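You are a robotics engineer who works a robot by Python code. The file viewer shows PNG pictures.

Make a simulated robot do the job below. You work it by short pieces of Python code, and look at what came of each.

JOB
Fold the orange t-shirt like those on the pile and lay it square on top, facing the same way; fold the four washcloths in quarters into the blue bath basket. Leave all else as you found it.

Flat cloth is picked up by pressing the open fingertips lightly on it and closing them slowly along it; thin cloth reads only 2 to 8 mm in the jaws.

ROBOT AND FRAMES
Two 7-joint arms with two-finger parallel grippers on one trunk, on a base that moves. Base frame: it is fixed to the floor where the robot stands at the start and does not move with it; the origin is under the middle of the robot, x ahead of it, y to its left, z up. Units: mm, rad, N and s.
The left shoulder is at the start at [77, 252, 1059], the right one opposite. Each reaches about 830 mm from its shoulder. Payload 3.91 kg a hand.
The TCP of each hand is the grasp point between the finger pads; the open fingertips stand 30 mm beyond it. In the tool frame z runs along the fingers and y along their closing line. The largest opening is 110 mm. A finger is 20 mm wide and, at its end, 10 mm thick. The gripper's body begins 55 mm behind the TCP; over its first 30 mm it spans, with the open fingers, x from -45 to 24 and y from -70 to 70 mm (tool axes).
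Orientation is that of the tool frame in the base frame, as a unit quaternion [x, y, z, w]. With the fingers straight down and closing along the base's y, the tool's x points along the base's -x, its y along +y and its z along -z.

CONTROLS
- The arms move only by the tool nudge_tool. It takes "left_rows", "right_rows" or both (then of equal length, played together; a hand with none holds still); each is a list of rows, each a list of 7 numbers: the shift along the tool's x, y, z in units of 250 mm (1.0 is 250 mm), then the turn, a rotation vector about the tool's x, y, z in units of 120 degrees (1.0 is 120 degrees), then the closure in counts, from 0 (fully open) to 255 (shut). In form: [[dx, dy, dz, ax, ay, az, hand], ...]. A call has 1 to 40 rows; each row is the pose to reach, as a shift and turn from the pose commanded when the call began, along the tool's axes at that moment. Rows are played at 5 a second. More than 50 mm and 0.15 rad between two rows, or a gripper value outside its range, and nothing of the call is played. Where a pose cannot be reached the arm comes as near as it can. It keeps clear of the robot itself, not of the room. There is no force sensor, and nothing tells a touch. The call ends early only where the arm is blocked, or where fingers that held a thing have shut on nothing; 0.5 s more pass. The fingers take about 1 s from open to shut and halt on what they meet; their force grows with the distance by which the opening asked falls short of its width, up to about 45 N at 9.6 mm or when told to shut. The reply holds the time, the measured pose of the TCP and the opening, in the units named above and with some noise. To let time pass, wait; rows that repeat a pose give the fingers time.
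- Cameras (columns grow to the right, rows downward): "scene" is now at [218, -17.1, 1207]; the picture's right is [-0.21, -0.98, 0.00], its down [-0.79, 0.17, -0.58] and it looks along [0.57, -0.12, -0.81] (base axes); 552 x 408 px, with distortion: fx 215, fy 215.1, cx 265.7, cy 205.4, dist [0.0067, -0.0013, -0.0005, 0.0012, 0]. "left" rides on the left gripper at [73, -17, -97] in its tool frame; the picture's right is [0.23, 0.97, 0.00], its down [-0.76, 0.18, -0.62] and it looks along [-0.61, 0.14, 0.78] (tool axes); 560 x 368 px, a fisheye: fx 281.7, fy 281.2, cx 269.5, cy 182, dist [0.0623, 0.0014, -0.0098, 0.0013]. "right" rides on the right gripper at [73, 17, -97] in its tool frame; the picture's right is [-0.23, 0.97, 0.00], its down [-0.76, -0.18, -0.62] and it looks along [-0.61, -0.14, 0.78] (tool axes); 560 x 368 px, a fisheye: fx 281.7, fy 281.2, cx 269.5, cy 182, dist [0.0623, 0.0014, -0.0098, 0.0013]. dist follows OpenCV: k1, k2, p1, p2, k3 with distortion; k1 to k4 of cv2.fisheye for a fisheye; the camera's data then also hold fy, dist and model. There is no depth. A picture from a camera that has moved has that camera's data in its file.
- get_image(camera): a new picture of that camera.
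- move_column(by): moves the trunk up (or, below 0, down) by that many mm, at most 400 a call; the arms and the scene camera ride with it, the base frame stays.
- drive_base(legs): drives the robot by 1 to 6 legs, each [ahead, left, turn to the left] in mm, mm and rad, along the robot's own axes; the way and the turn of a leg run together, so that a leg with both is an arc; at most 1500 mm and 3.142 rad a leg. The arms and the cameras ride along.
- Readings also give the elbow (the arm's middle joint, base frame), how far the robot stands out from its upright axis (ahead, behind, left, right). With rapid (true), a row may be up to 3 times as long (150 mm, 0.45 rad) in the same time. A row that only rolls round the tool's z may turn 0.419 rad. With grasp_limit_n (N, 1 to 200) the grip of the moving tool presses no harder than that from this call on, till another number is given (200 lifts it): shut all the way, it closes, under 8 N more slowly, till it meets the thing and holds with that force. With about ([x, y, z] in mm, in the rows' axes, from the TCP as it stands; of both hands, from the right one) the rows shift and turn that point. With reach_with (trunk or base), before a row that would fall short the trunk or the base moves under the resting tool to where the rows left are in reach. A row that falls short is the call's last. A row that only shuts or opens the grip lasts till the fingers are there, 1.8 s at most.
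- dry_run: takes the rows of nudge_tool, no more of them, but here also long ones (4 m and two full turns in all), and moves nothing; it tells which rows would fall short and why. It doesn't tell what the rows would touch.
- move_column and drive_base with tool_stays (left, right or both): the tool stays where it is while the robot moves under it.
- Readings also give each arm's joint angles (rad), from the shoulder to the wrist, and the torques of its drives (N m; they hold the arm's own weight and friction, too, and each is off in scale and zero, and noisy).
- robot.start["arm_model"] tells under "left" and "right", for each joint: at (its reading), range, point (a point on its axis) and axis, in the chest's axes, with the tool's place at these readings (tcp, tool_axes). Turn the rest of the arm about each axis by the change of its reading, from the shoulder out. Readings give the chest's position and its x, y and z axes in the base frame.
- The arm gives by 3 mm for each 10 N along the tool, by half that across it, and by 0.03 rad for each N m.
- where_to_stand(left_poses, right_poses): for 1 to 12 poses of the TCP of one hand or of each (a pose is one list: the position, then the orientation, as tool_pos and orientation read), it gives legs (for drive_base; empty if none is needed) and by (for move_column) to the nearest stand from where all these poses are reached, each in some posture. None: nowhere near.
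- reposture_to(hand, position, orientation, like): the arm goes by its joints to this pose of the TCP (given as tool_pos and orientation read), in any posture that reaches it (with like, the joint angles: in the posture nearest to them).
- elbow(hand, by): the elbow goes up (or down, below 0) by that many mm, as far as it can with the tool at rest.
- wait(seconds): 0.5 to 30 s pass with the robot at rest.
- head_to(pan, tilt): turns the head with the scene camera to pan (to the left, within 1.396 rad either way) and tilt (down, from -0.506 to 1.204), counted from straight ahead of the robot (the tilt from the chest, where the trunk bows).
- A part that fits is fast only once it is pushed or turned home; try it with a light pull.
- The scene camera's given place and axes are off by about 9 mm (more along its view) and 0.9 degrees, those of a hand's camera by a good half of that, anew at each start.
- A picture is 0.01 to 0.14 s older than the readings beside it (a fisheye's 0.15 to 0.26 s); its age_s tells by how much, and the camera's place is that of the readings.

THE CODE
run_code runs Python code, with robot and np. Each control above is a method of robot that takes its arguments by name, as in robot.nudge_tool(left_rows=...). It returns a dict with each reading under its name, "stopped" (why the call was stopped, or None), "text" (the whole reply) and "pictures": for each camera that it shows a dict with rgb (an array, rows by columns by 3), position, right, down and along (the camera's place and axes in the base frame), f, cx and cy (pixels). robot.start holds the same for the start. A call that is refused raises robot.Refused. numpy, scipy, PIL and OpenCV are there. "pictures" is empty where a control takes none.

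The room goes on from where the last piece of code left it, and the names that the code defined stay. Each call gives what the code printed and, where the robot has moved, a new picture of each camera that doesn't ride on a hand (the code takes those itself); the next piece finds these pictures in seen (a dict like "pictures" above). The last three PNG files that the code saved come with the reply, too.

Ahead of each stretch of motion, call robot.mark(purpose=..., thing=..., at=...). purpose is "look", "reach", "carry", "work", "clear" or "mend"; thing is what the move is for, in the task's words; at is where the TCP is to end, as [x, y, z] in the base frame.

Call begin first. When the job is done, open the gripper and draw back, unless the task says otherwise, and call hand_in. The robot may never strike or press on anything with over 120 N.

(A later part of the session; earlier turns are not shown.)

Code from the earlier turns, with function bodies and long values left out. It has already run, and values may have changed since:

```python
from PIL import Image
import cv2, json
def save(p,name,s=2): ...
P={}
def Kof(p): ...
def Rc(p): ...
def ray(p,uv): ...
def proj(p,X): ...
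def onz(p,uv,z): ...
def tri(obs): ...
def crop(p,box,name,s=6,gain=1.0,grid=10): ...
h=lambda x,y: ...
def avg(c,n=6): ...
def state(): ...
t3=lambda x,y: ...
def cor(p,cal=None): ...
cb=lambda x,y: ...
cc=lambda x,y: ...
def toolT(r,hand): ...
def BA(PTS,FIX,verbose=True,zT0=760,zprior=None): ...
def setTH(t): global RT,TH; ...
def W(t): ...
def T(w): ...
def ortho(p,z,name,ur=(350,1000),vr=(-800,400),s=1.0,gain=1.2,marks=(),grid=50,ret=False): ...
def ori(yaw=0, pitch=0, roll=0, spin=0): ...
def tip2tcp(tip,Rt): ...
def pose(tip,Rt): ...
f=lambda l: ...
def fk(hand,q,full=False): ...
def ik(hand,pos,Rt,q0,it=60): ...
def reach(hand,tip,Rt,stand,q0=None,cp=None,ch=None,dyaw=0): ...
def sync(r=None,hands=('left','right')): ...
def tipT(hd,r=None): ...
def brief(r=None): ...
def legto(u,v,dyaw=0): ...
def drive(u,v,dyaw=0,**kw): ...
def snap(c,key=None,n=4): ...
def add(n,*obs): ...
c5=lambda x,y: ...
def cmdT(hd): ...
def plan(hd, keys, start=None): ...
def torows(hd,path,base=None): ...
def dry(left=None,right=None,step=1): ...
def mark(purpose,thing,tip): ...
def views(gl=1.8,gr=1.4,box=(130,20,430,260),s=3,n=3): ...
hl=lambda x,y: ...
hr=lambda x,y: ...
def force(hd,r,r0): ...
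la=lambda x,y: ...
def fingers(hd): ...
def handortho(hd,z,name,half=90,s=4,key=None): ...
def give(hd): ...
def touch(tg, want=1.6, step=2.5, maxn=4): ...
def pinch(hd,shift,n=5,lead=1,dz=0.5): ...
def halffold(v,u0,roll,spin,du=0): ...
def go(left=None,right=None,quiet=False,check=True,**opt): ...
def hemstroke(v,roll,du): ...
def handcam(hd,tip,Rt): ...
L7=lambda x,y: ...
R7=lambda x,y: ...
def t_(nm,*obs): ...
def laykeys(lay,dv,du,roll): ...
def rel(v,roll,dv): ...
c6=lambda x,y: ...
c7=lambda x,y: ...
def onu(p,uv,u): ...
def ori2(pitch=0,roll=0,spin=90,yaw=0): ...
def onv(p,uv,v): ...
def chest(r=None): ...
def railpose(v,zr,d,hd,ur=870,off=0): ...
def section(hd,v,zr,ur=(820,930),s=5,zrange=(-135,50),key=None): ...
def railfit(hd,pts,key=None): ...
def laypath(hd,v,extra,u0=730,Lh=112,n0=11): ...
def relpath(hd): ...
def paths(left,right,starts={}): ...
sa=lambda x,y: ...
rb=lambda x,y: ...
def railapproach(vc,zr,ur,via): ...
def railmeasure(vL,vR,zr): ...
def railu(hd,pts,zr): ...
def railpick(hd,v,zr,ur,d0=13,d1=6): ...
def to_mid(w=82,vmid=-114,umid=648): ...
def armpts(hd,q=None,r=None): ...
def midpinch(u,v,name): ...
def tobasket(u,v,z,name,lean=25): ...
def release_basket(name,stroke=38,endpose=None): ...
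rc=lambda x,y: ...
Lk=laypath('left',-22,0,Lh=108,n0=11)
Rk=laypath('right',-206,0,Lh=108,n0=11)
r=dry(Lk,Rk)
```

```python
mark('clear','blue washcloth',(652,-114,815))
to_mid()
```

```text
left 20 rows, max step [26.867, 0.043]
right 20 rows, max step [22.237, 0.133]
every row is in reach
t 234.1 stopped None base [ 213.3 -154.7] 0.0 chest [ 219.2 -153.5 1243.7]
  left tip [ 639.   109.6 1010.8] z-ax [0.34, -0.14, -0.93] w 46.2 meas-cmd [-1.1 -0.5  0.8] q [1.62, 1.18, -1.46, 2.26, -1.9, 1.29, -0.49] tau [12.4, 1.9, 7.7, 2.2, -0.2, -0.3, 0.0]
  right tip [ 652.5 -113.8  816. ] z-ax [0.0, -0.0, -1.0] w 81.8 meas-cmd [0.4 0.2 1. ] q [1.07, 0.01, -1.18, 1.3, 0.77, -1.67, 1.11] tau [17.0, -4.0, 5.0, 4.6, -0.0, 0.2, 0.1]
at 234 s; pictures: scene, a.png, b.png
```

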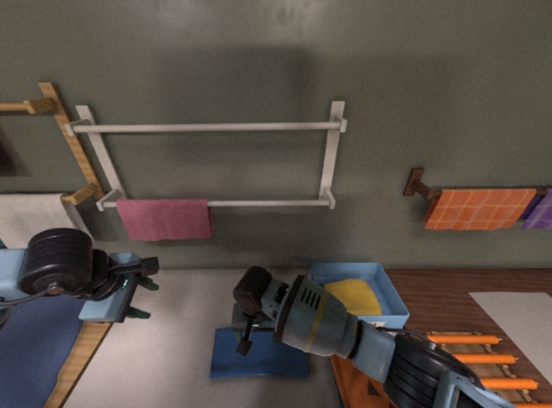

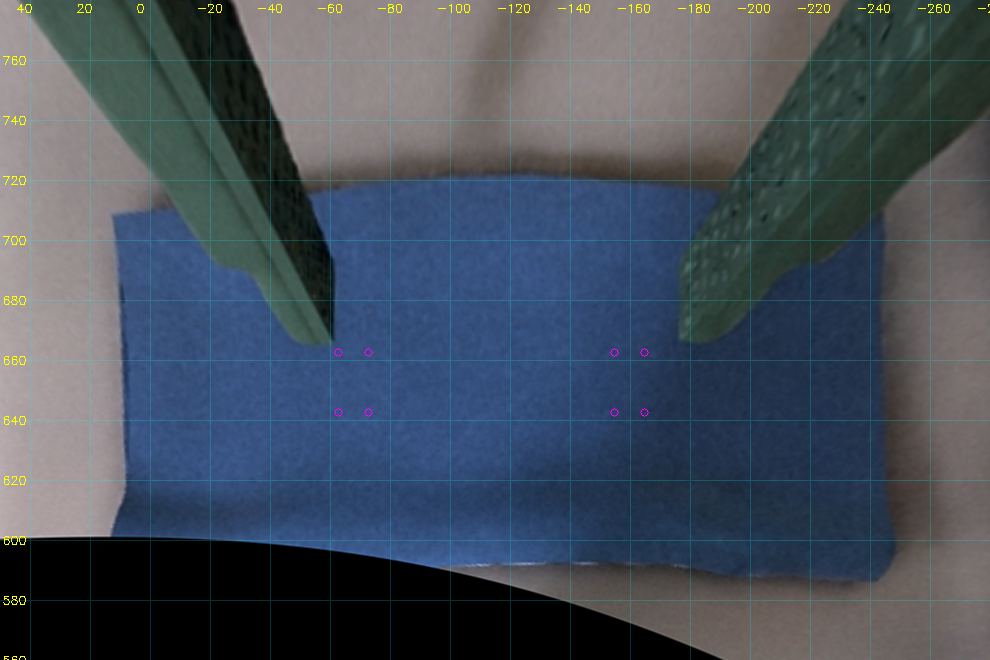

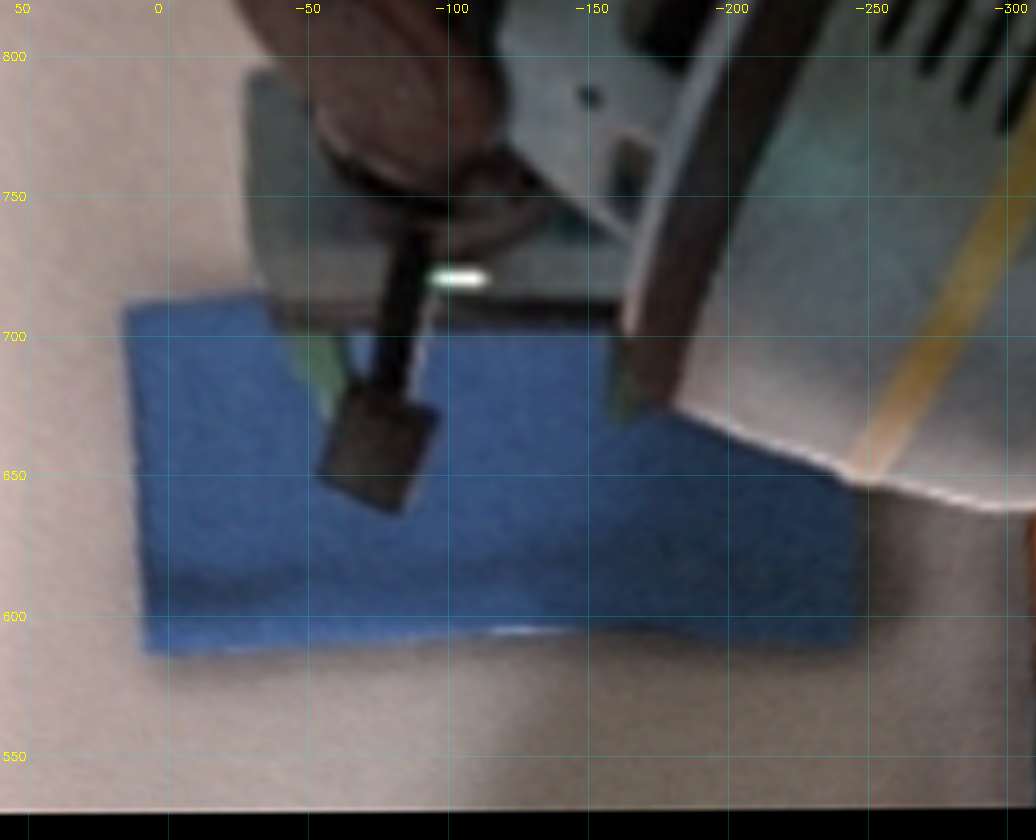

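```python
w=midpinch(647,-117,'blue'); print(w)
views(box=(0,0,560,280),s=1.6,n=2); crop(P['r'],(180,0,520,240),'a.png',3,1.6,0)
```

```text
give {'right': np.float64(2.2)} {'right': np.float64(765.2)}
t 242.2 stopped None base [ 213.3 -154.7] 0.0 chest [ 218.6 -153.6 1244.2]
  left tip [ 639.4  109.2 1011.1] z-ax [0.34, -0.14, -0.93] w 46.2 meas-cmd [ 0.4 -0.4  0.3] q [1.62, 1.18, -1.46, 2.26, -1.9, 1.29, -0.49] tau [11.9, 1.4, 7.3, 1.6, -0.3, -0.5, 0.0]
  right tip [ 668.7 -132.3  884.8] z-ax [0.01, 0.14, -0.99] w 9.9 meas-cmd [-0.4 -0.3 -0.2] q [1.11, 0.12, -1.06, 1.49, 0.9, -1.71, 1.1] tau [17.9, -2.7, 5.3, 3.8, 0.2, 0.5, 0.2]
9.9
at 243 s; pictures: scene, hands.png, scene2.png, a.png
```

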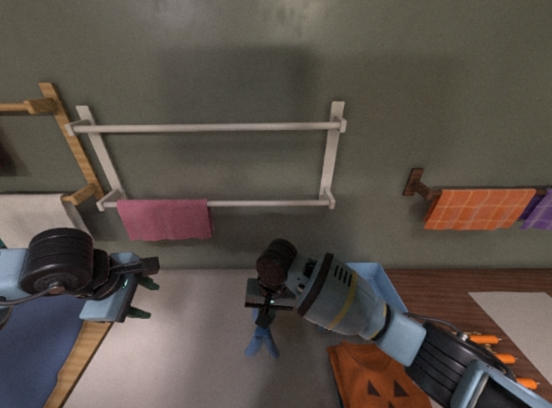

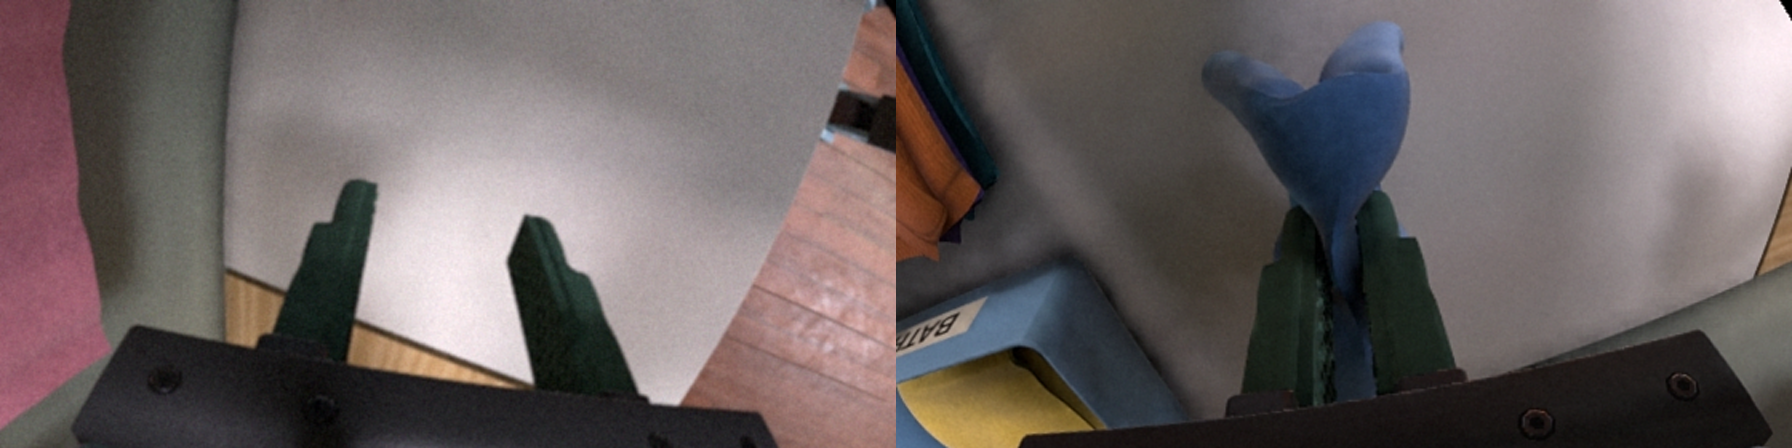

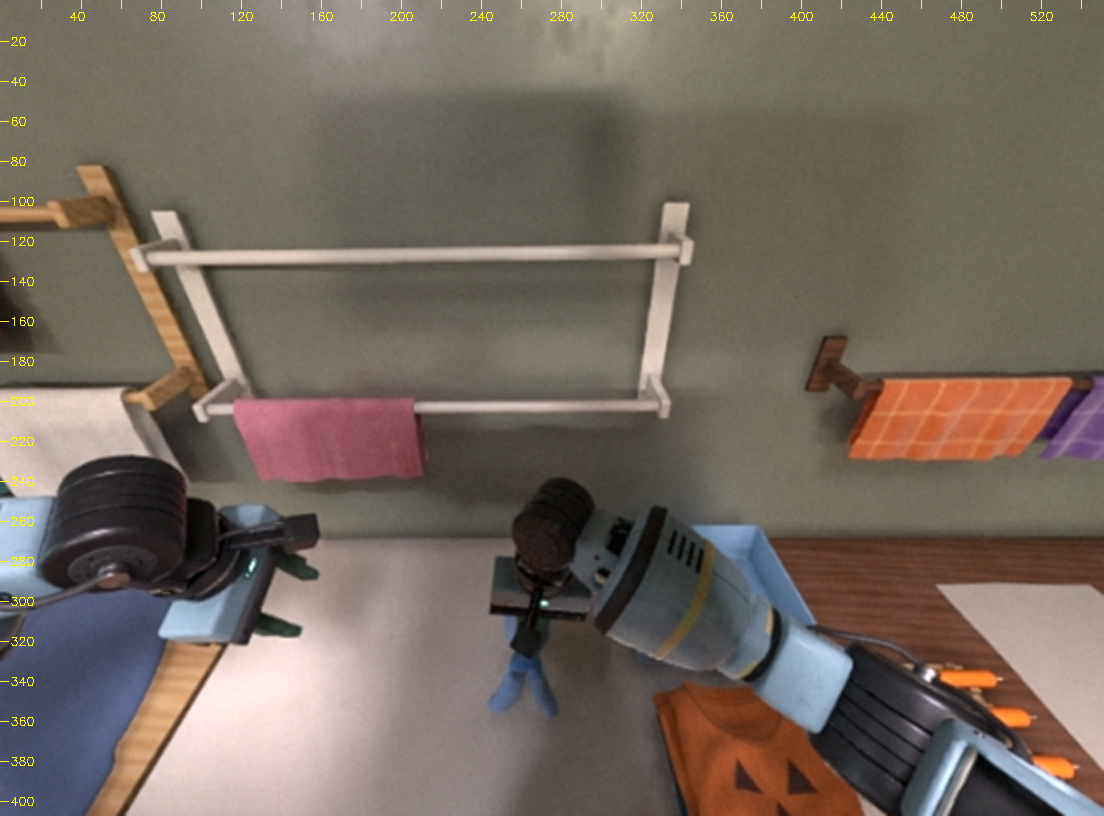

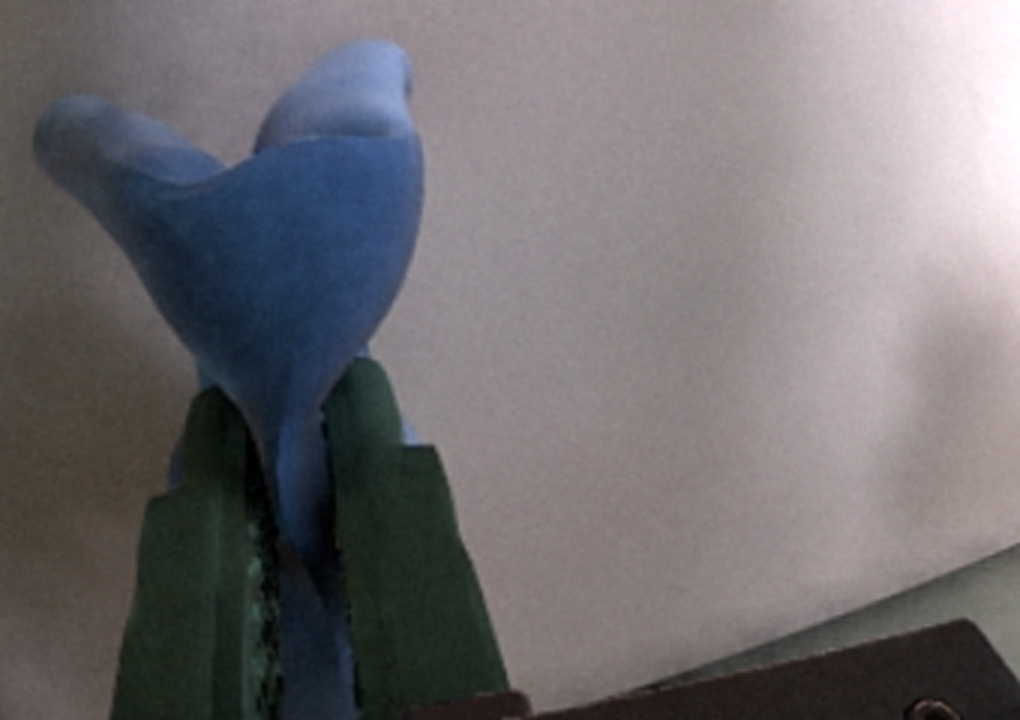

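```python
snap('scene','s',6); snap('right','r',4)
crop(P['s'],(225,290,305,370),'b.png',10,1.5,10); crop(P['r'],(170,0,350,160),'a.png',5,1.6,20)
print(list(P.keys()))
```

```text
['scene', 'left', 'right', 'up', 's2', 's3', 'l3', 'r3', 'l', 'r', 's', 'r4', 's5', 'sr', 's6', 's7', 'l7', 'r7', 'r8', 's8', 'r9', 'l9', 's9', 's10', 'r11', 's11', 'r12', 's12']
at 244 s; pictures: b.png, a.png
```

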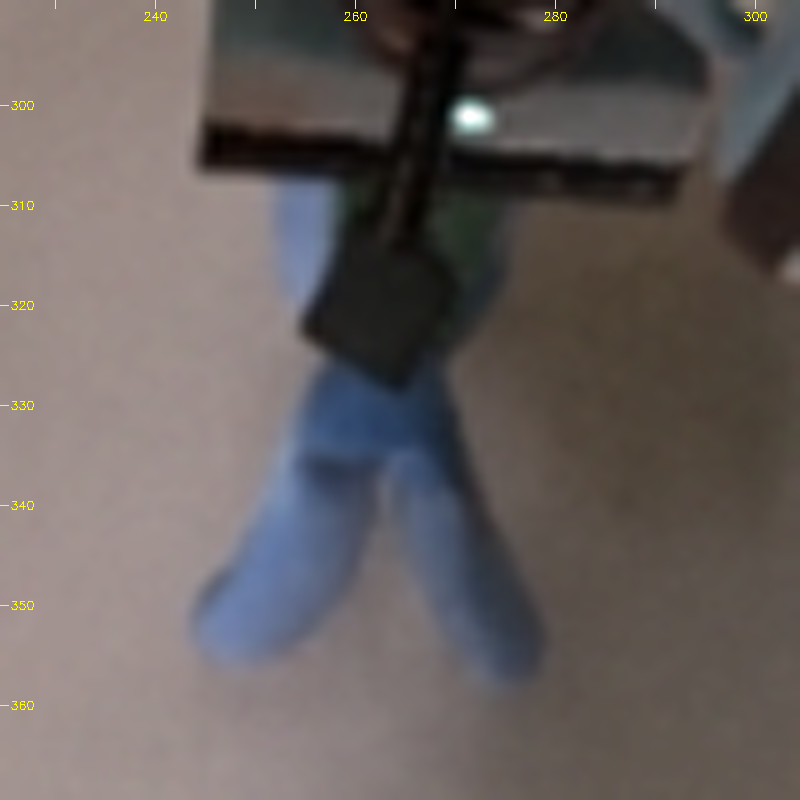

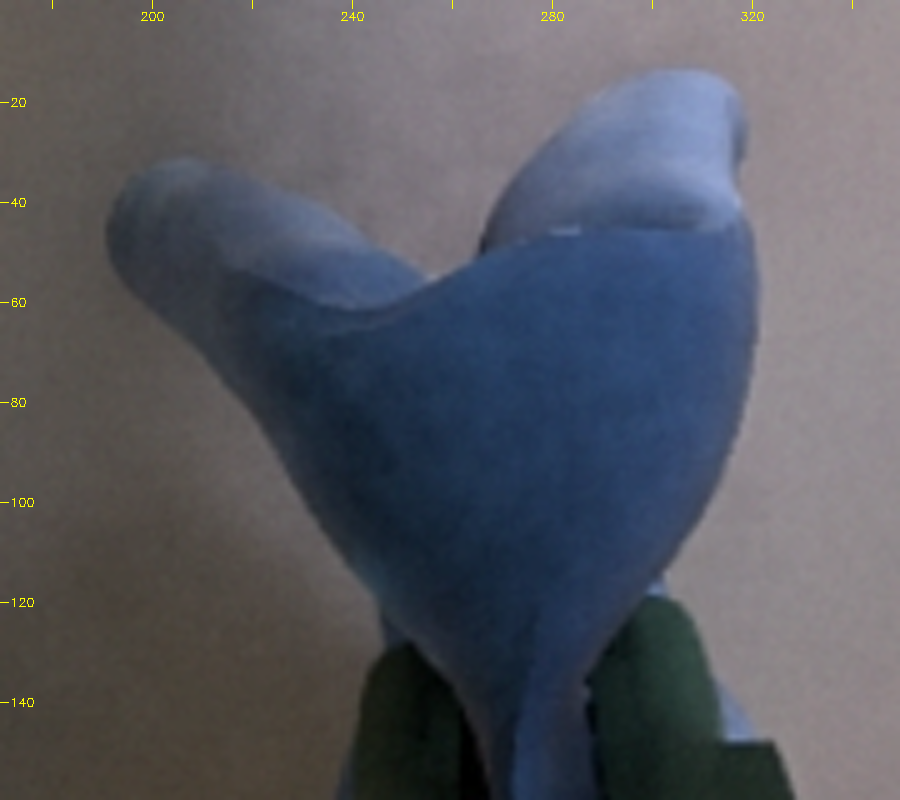

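```python
t_('left leg',('s',(247,354)),('r',(310,17)))
t_('right leg',('s',(275,356)),('r',(198,38)))
t_('nose near',('s',(262,335)),('r',(262,54)))
print(tipT('right'))
ims=[]
for k in ['r11','r12']:
    im=P[k]['rgb'].astype(float); ims.append(np.clip(im*1.5,0,255).astype(np.uint8)); print(k,T(P[k]['position']))
Image.fromarray(cv2.resize(np.hstack(ims),None,fx=1.6,fy=1.6,interpolation=cv2.INTER_CUBIC)).save('a.png')
ortho(P['r12'],807,'b.png',ur=(690,930),vr=(-560,-280),s=3.4,gain=1.5,grid=20)
```

```text
left leg [623.5 -88.7 810.5] 1.0
right leg [ 618.  -162.5  813.1] 1.0
nose near [ 617.9 -131.3  914. ] 1.6
[ 668.7 -132.3  884.8]
r11 [ 657.9 -455.2 1061.6]
r12 [ 648.3 -456.4 1075.3]
at 244 s; pictures: a.png, b.png
```

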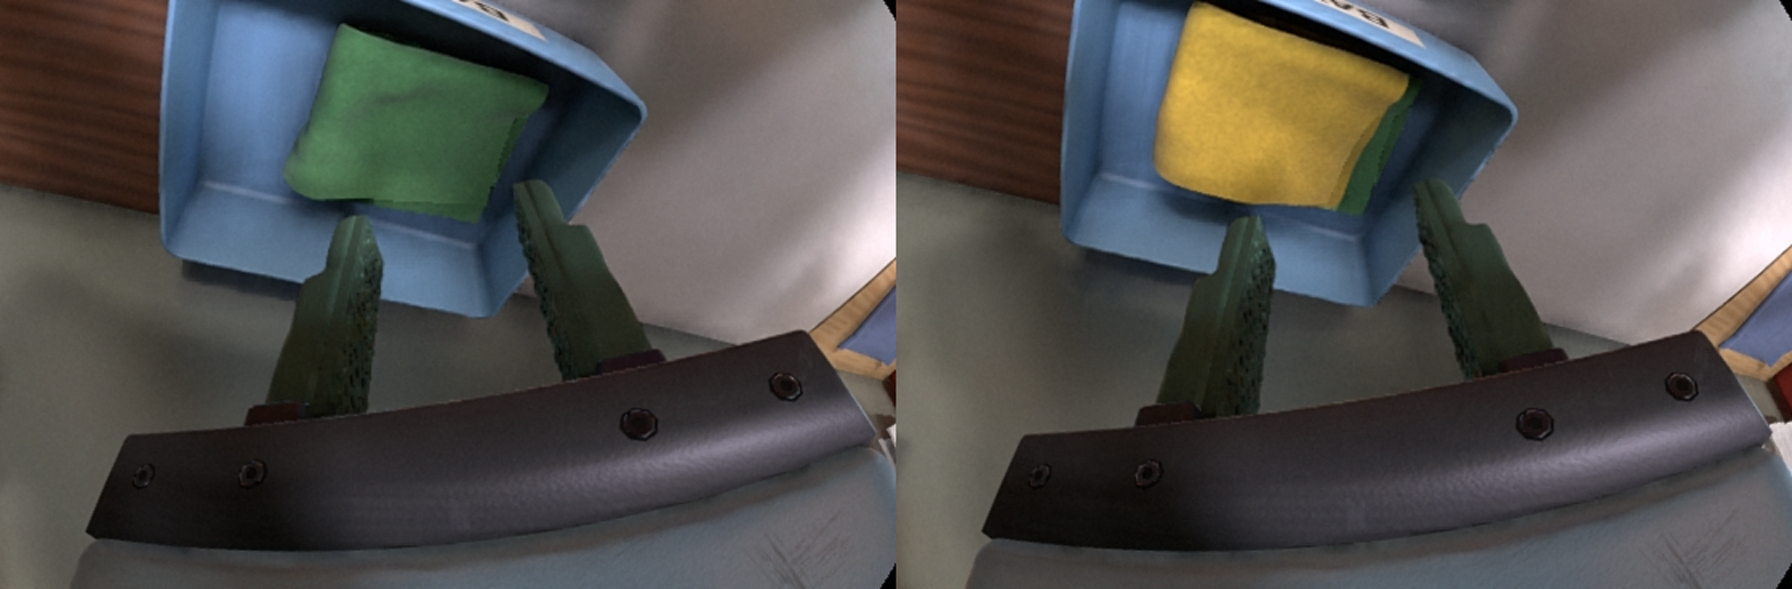

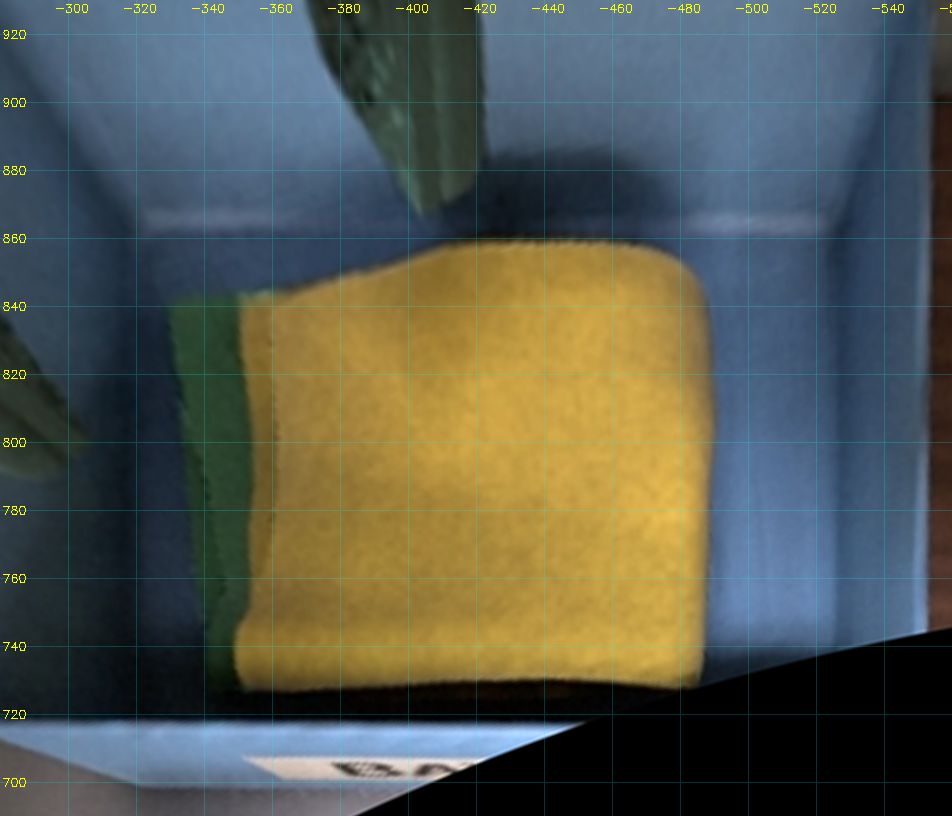

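```python
for k in P:
    try: print(k,P[k].get('cam'),T(P[k]['position']).round(0), np.round(P[k]['along'],2))
    except Exception as e: print(k,e)
am=robot.start['arm_model']['right']
tcp=np.array(am['tcp']); 
for j in am['joints'] if 'joints' in am else []: print(np.linalg.norm(np.array(j['point'])-tcp).round(0))
print(am.keys())
```

```text
scene scene [ 216.   36. 1207.] [ 0.6 -0.1 -0.8]
left left [ 374.  150. 1103.] [ 0.6  0.1 -0.8]
right right [ 277. -109. 1071.] [ 0.6 -0.1 -0.8]
up scene [ 241.   37. 1274.] [ 0.9 -0.2 -0.2]
s2 scene [ 226.   15. 1224.] [ 0.7 -0.3 -0.7]
s3 scene [ 377.   59. 1215.] [ 0.6 -0.2 -0.8]
l3 left [ 550.  114. 1103.] [ 0.6 -0.  -0.8]
r3 right [ 393. -113. 1071.] [ 0.6 -0.3 -0.8]
l left [ 608.   54. 1144.] [ 0.3  0.4 -0.8]
r right [ 596. -133. 1013.] [ 0.6 -0.2 -0.8]
s scene [ 357. -154. 1438.] [ 0.8 -0.2 -0.5]
r4 right [ 488. -134. 1028.] [ 0.6 -0.3 -0.8]
s5 scene [ 377.   59. 1216.] [ 0.6 -0.2 -0.8]
sr scene [ 311.  -18. 1208.] [ 0.  -0.6 -0.8]
s6 scene [ 376.   50. 1216.] [ 0.6 -0.2 -0.8]
s7 scene [ 257. -374. 1215.] [ 0.6 -0.2 -0.8]
l7 left [ 503. -373. 1172.] [ 0.2  0.4 -0.9]
r7 right [ 474. -551. 1134.] [ 0.6  0.6 -0.6]
r8 right [ 470. -613. 1048.] [ 0.5  0.6 -0.6]
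s8 scene [ 257. -374. 1215.] [ 0.6 -0.2 -0.8]
r9 right [ 471. -614. 1216.] [ 0.5  0.6 -0.6]
l9 left [ 505. -315. 1253.] [ 0.2  0.4 -0.9]
s9 scene [ 160. -375. 1408.] [ 0.6 -0.2 -0.8]
s10 scene [ 363. -154. 1437.] [ 0.8 -0.2 -0.5]
r11 right [ 658. -455. 1062.] [ 0.7  0.2 -0.7]
s11 scene [ 363. -154. 1437.] [ 0.8 -0.2 -0.5]
r12 right [ 648. -456. 1075.] [ 0.7  0.2 -0.7]
s12 scene [ 363. -154. 1437.] [ 0.8 -0.2 -0.5]
dict_keys(['at', 'range', 'point', 'axis', 'slides', 'tcp', 'tool_axes'])
at 244 s; pictures: none, as the robot has not moved
```

```python
print([np.linalg.norm(np.array(p)-tcp).round(0) for p in am['point']])
crop(P['s'],(380,140,552,260),'a.png',6,1.4,10); crop(P['s9'],(250,0,552,160),'b.png',4,1.4,10); crop(P['up'],(330,140,552,330),'c.png',5,1.4,10)
```

```text
[np.float64(253.0), np.float64(261.0), np.float64(224.0), np.float64(280.0), np.float64(214.0), np.float64(190.0), np.float64(135.0)]
at 244 s; pictures: a.png, b.png, c.png
```

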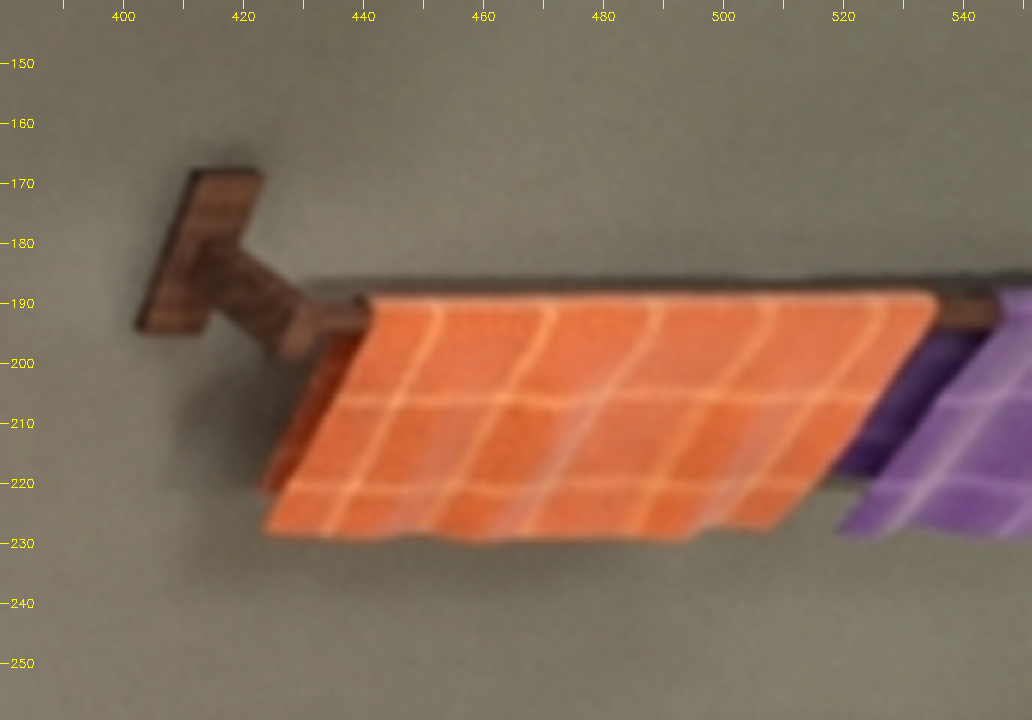

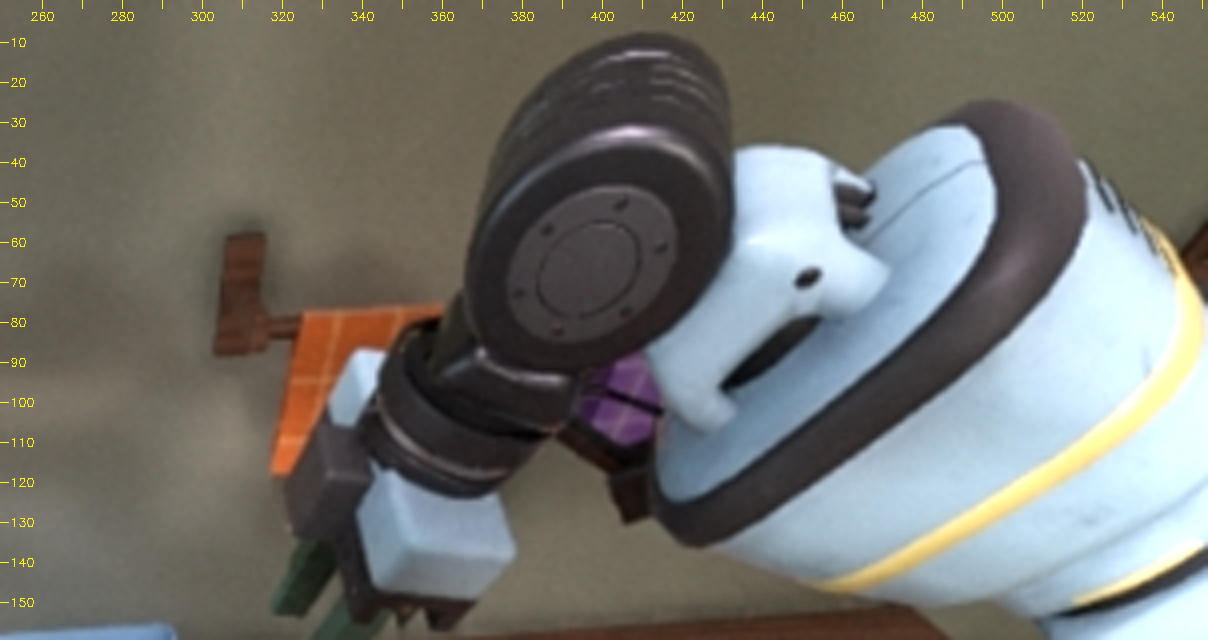

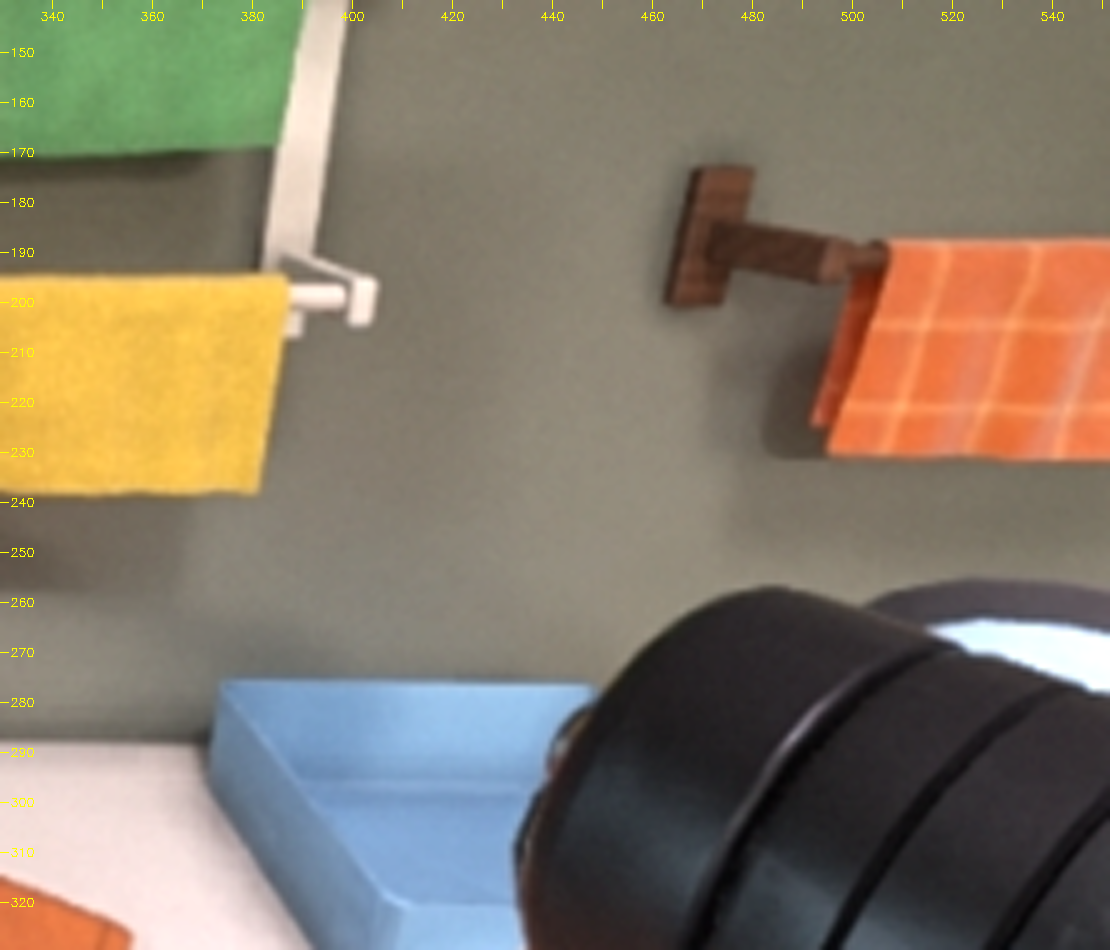

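```python
t_('towel TL',('s',(441,189)),('s9',(325,77)),('up',(507.5,187.5)))
t_('towel BL',('s',(423.5,228)),('s9',(317.5,117.5)),('up',(495,230.5)))
t_('bracket end',('s',(429,196)),('s9',(313,83)),('up',(496.5,192)))
```

```text
towel TL [ 871.9 -612.3 1155. ] 1.1
towel BL [ 869.1 -610.5 1026.4] 0.5
bracket end [ 855.5 -572.4 1145. ] 0.4
at 244 s; pictures: none, as the robot has not moved
```

```python
mark('carry','blue washcloth into the basket',(797,-472,831))
Rk=[(4,(732,-205,905),ori(roll=26),None),(3,(785,-290,900),ori(roll=31),None),(2,(795,-352,893),ori(roll=32),None),(2,(797,-402,881),ori(roll=32),None),(2,(797,-442,858),ori(roll=30),None),(3,(797,-472,831),ori(roll=26),None)]
r=dry(None,Rk)
if 'every row' in r['text']:
    go(None,Rk); views(box=(0,0,560,280),s=1.6,n=2); crop(P['r'],(180,0,520,240),'a.png',3,1.6,0)
```

```text
right 16 rows, max step [36.312, 0.105]
every row is in reach
t 247.1 stopped None base [ 213.3 -154.7] 0.0 chest [ 218.7 -153.6 1244.2]
  left tip [ 639.3  108.9 1010.5] z-ax [0.34, -0.14, -0.93] w 46.2 meas-cmd [ 0.3 -0.7 -0.3] q [1.62, 1.18, -1.46, 2.26, -1.9, 1.29, -0.49] tau [12.2, 1.5, 7.6, 2.1, -0.2, -0.4, 0.0]
  right tip [ 795.8 -471.8  830. ] z-ax [0.0, 0.44, -0.9] w 9.5 meas-cmd [-1.3  0.1 -1.1] q [1.13, 0.5, -0.66, 0.74, 1.27, -1.48, -0.03] tau [19.9, 5.0, 3.5, 4.1, 0.2, 0.2, 0.1]
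at 248 s; pictures: scene, hands.png, scene2.png, a.png
```

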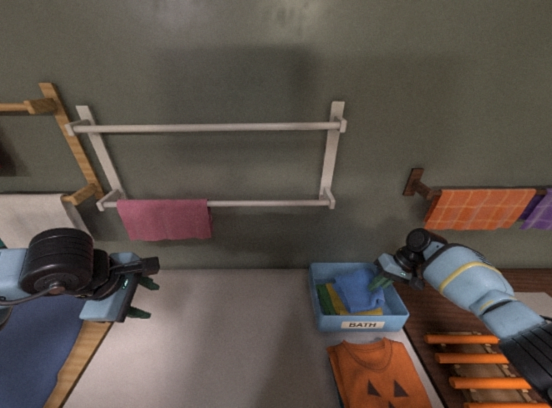

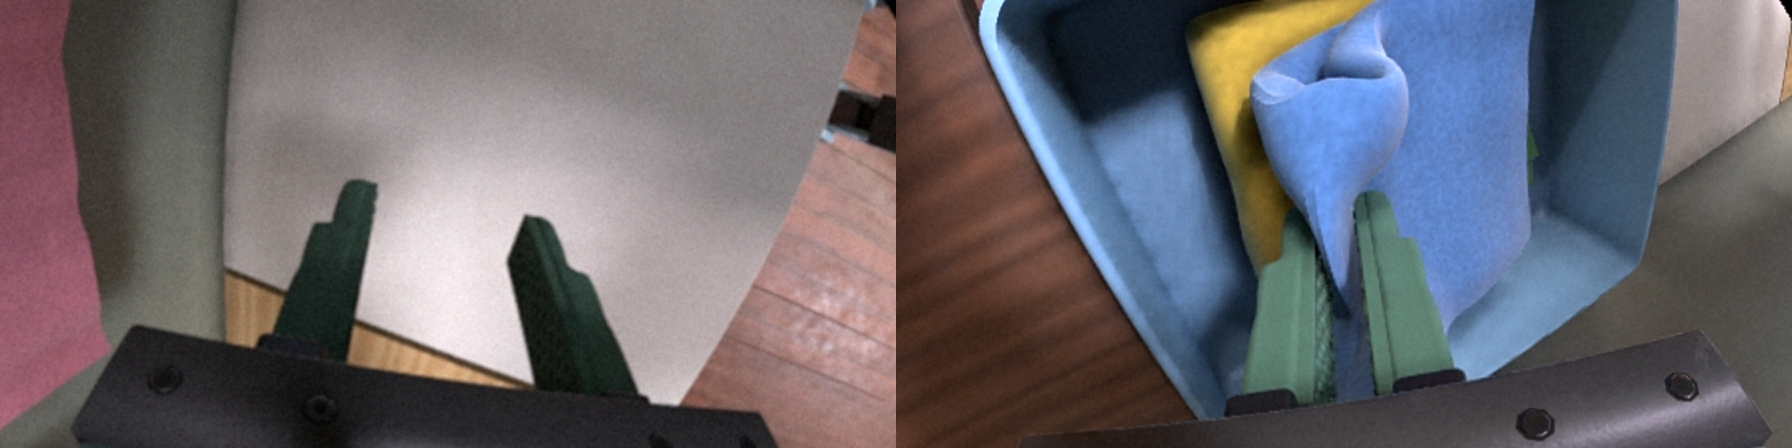

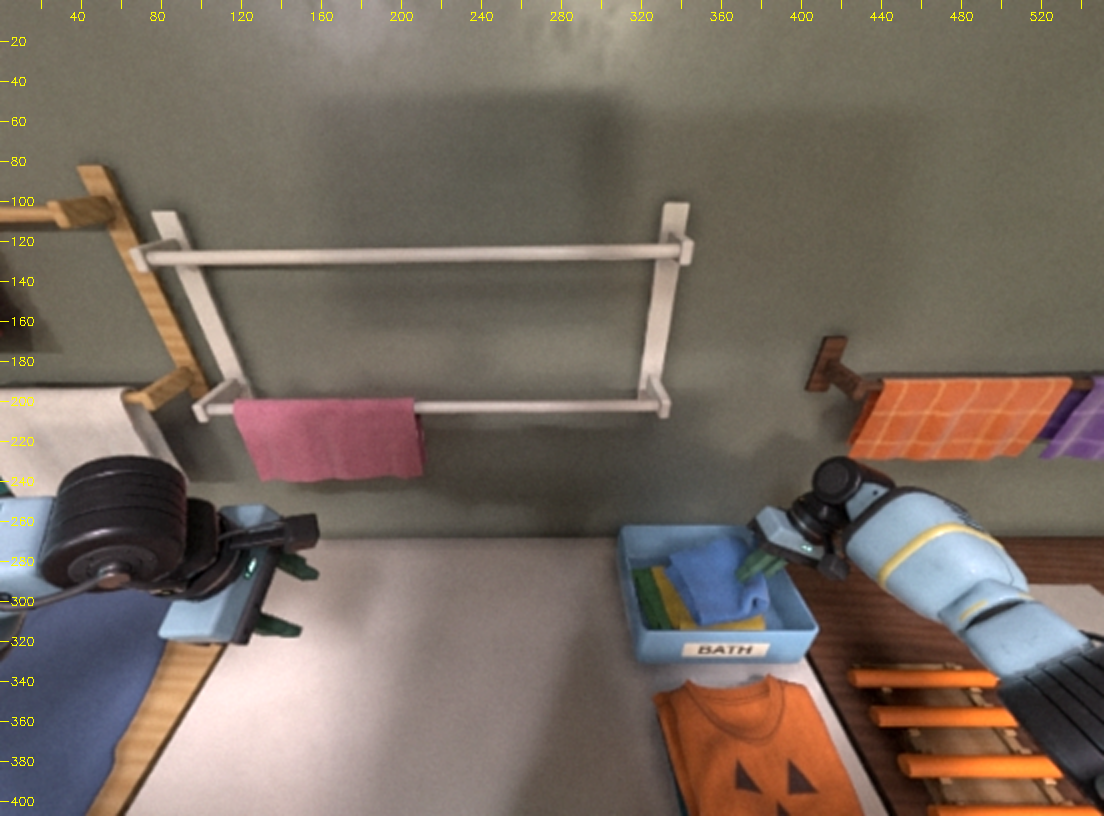

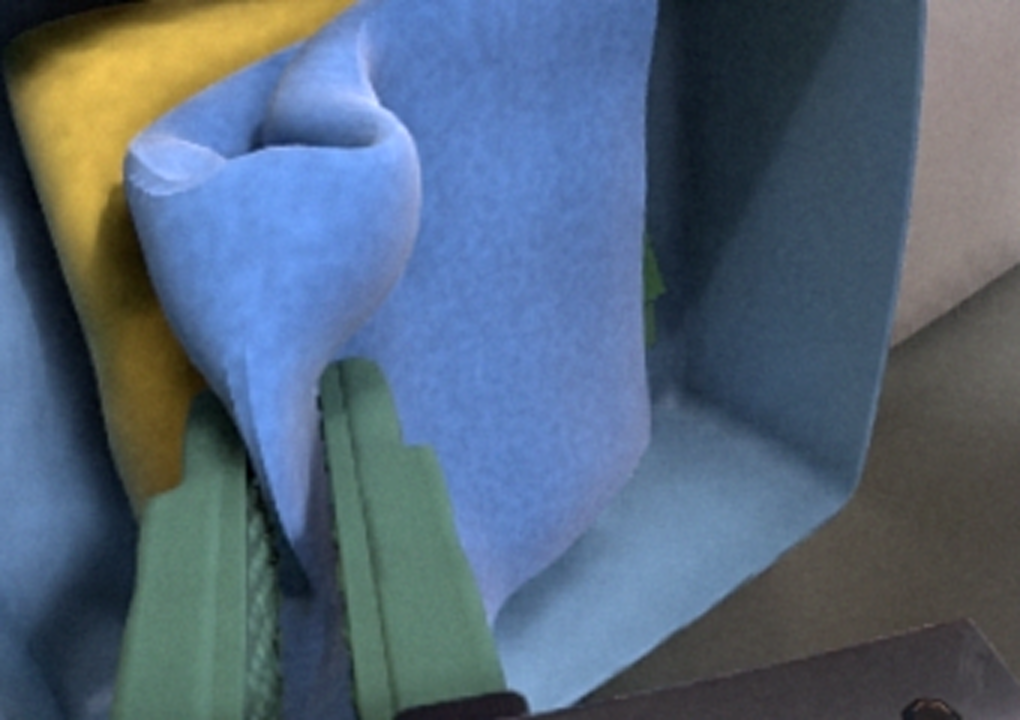

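```python
t,Rt,w=cmdT('right'); u,v,z=t
mark('clear','blue washcloth',(735,-410,965))
Rk=[(2,(u,v-4,z+2),ori(roll=20),27),(3,(u,v-27,z+2),ori(roll=12),27),(3,(u-14,v-25,z+66),ori2(4,9,spin=12),38),(4,(735,-410,965),ori2(8,8,spin=35),46)]
r=dry(None,Rk)
if 'every row' in r['text']:
    go(None,Rk); snap('right','r13',4); snap('scene','s13',6)
    ortho(P['r13'],825,'a.png',ur=(690,930),vr=(-560,-280),s=3.4,gain=1.5,grid=20); crop(P['s13'],(305,258,420,338),'b.png',9,1.3,10); crop(P['r13'],(100,0,380,200),'c.png',4,1.5,20)
```

```text
right 13 rows, max step [36.17, 0.116]
every row is in reach
t 251.1 stopped None base [ 213.3 -154.8] 0.0 chest [ 218.8 -153.8 1244. ]
  left tip [ 639.2  108.8 1010.5] z-ax [0.34, -0.14, -0.93] w 46.2 meas-cmd [ 0.2 -0.8 -0.3] q [1.62, 1.18, -1.46, 2.26, -1.9, 1.29, -0.49] tau [12.7, 2.0, 7.6, 2.2, -0.2, -0.4, 0.0]
  right tip [ 733.4 -410.2  963. ] z-ax [0.14, 0.14, -0.98] w 46.1 meas-cmd [-1.7 -0.3 -2. ] q [1.14, 0.74, -0.81, 1.7, 1.14, -1.68, 0.09] tau [17.1, 4.2, 7.0, 2.3, 0.1, 0.3, 0.1]
at 251 s; pictures: scene, a.png, b.png, c.png
```

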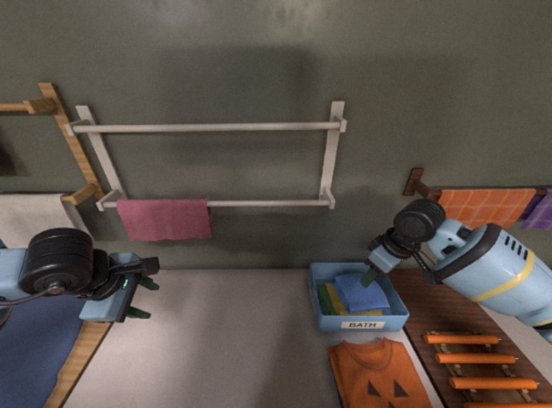

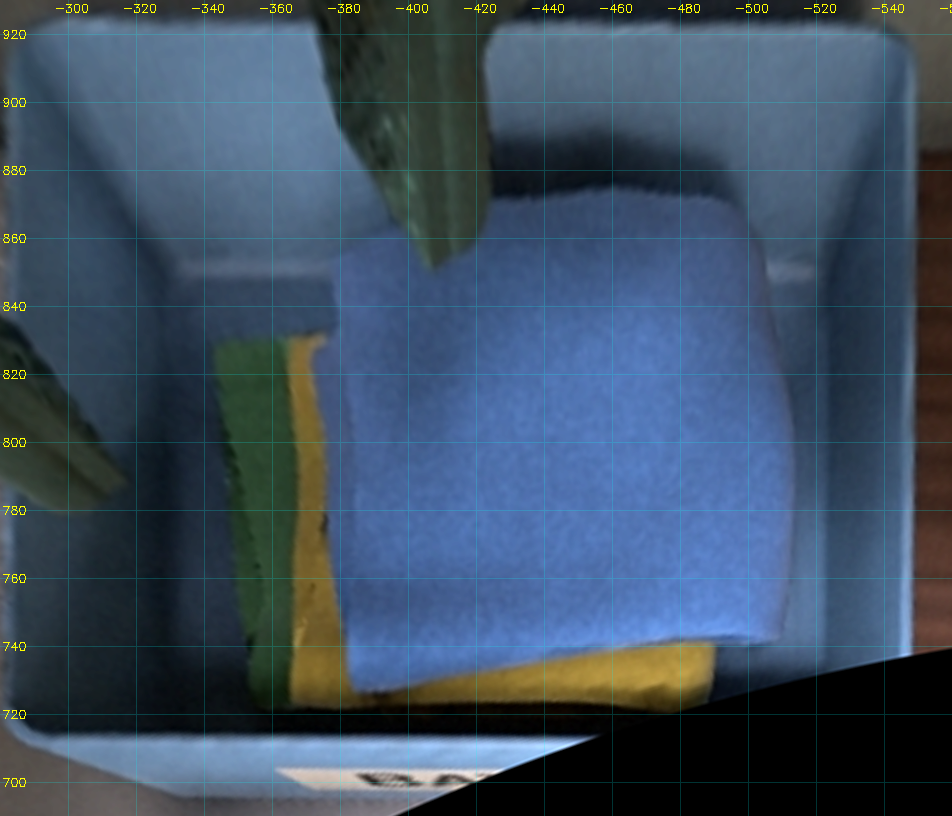

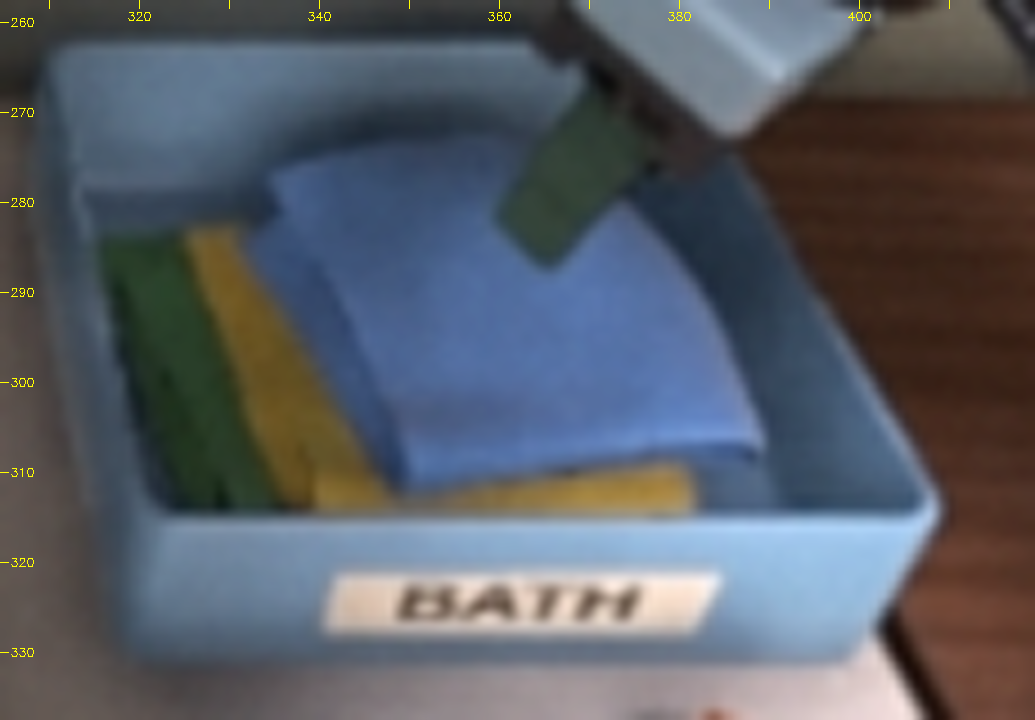

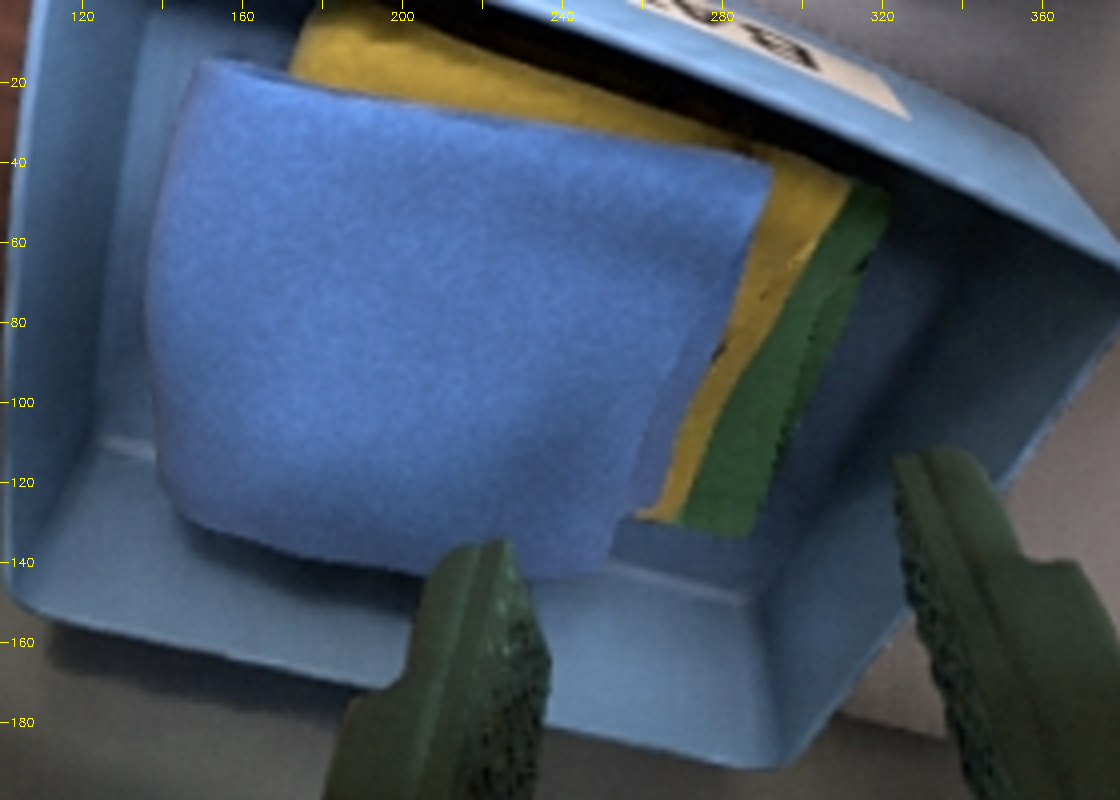

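```python
o=lambda nm,a,b:t_(nm,('s13',a),('r13',b))
o('blue near-left top',(349.5,309.5),(292,42))
o('blue near-right',(389,307),(150,15))
o('blue far-left top',(334.5,277.5),(251,142))
o('blue far-left low',(331.5,283.5),(259,127))
o('yellow far-left',(325,283),(269,130))
o('green far-left',(316,284),(286,133))
o('yellow near-left',(339.5,310.5),(311,45))
o('rim near-right',(408.5,314),(113,-40)) if False else None
o('rim far-left',(310,262.5),(296,190))
```

```text
blue near-left top [ 728.4 -385.   832.6] 3.9
blue near-right [ 744.2 -508.3  824.6] 1.5
blue far-left top [ 856.4 -374.9  821.3] 0.3
blue far-left low [ 849.5 -366.3  798. ] 0.5
yellow far-left [ 859.9 -347.8  785.9] 1.2
green far-left [ 866.2 -318.5  772.6] 1.0
yellow near-left [ 731.6 -360.9  817.4] 6.6
rim far-left [ 902.6 -295.9  841.9] 2.1
at 251 s; pictures: none, as the robot has not moved
```

```python
mark('reach','pink washcloth',(850,58,1140))
drive(216,80)
snap('scene','s14',6)
crop(P['s14'],(180,180,330,260),'a.png',7,1.4,10); crop(P['s13'],(90,180,240,260),'b.png',7,1.4,10)
```

```text
t 253.9 stopped None base [218.   84.1] -0.004 chest [ 221.4   81.6 1244.2]
  left tip [ 642.4  343.6 1010.9] z-ax [0.34, -0.14, -0.93] w 46.2 meas-cmd [0. 0. 0.] q [1.62, 1.18, -1.46, 2.26, -1.9, 1.29, -0.49] tau [12.7, 1.6, 7.3, 2.0, -0.3, -0.3, 0.1]
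  right tip [ 736.2 -176.   962.9] z-ax [0.14, 0.14, -0.98] w 46.1 meas-cmd [0. 0. 0.] q [1.14, 0.74, -0.81, 1.69, 1.14, -1.68, 0.09] tau [17.3, 3.8, 6.9, 2.6, 0.1, 0.4, 0.1]
at 254 s; pictures: scene, a.png, b.png
```

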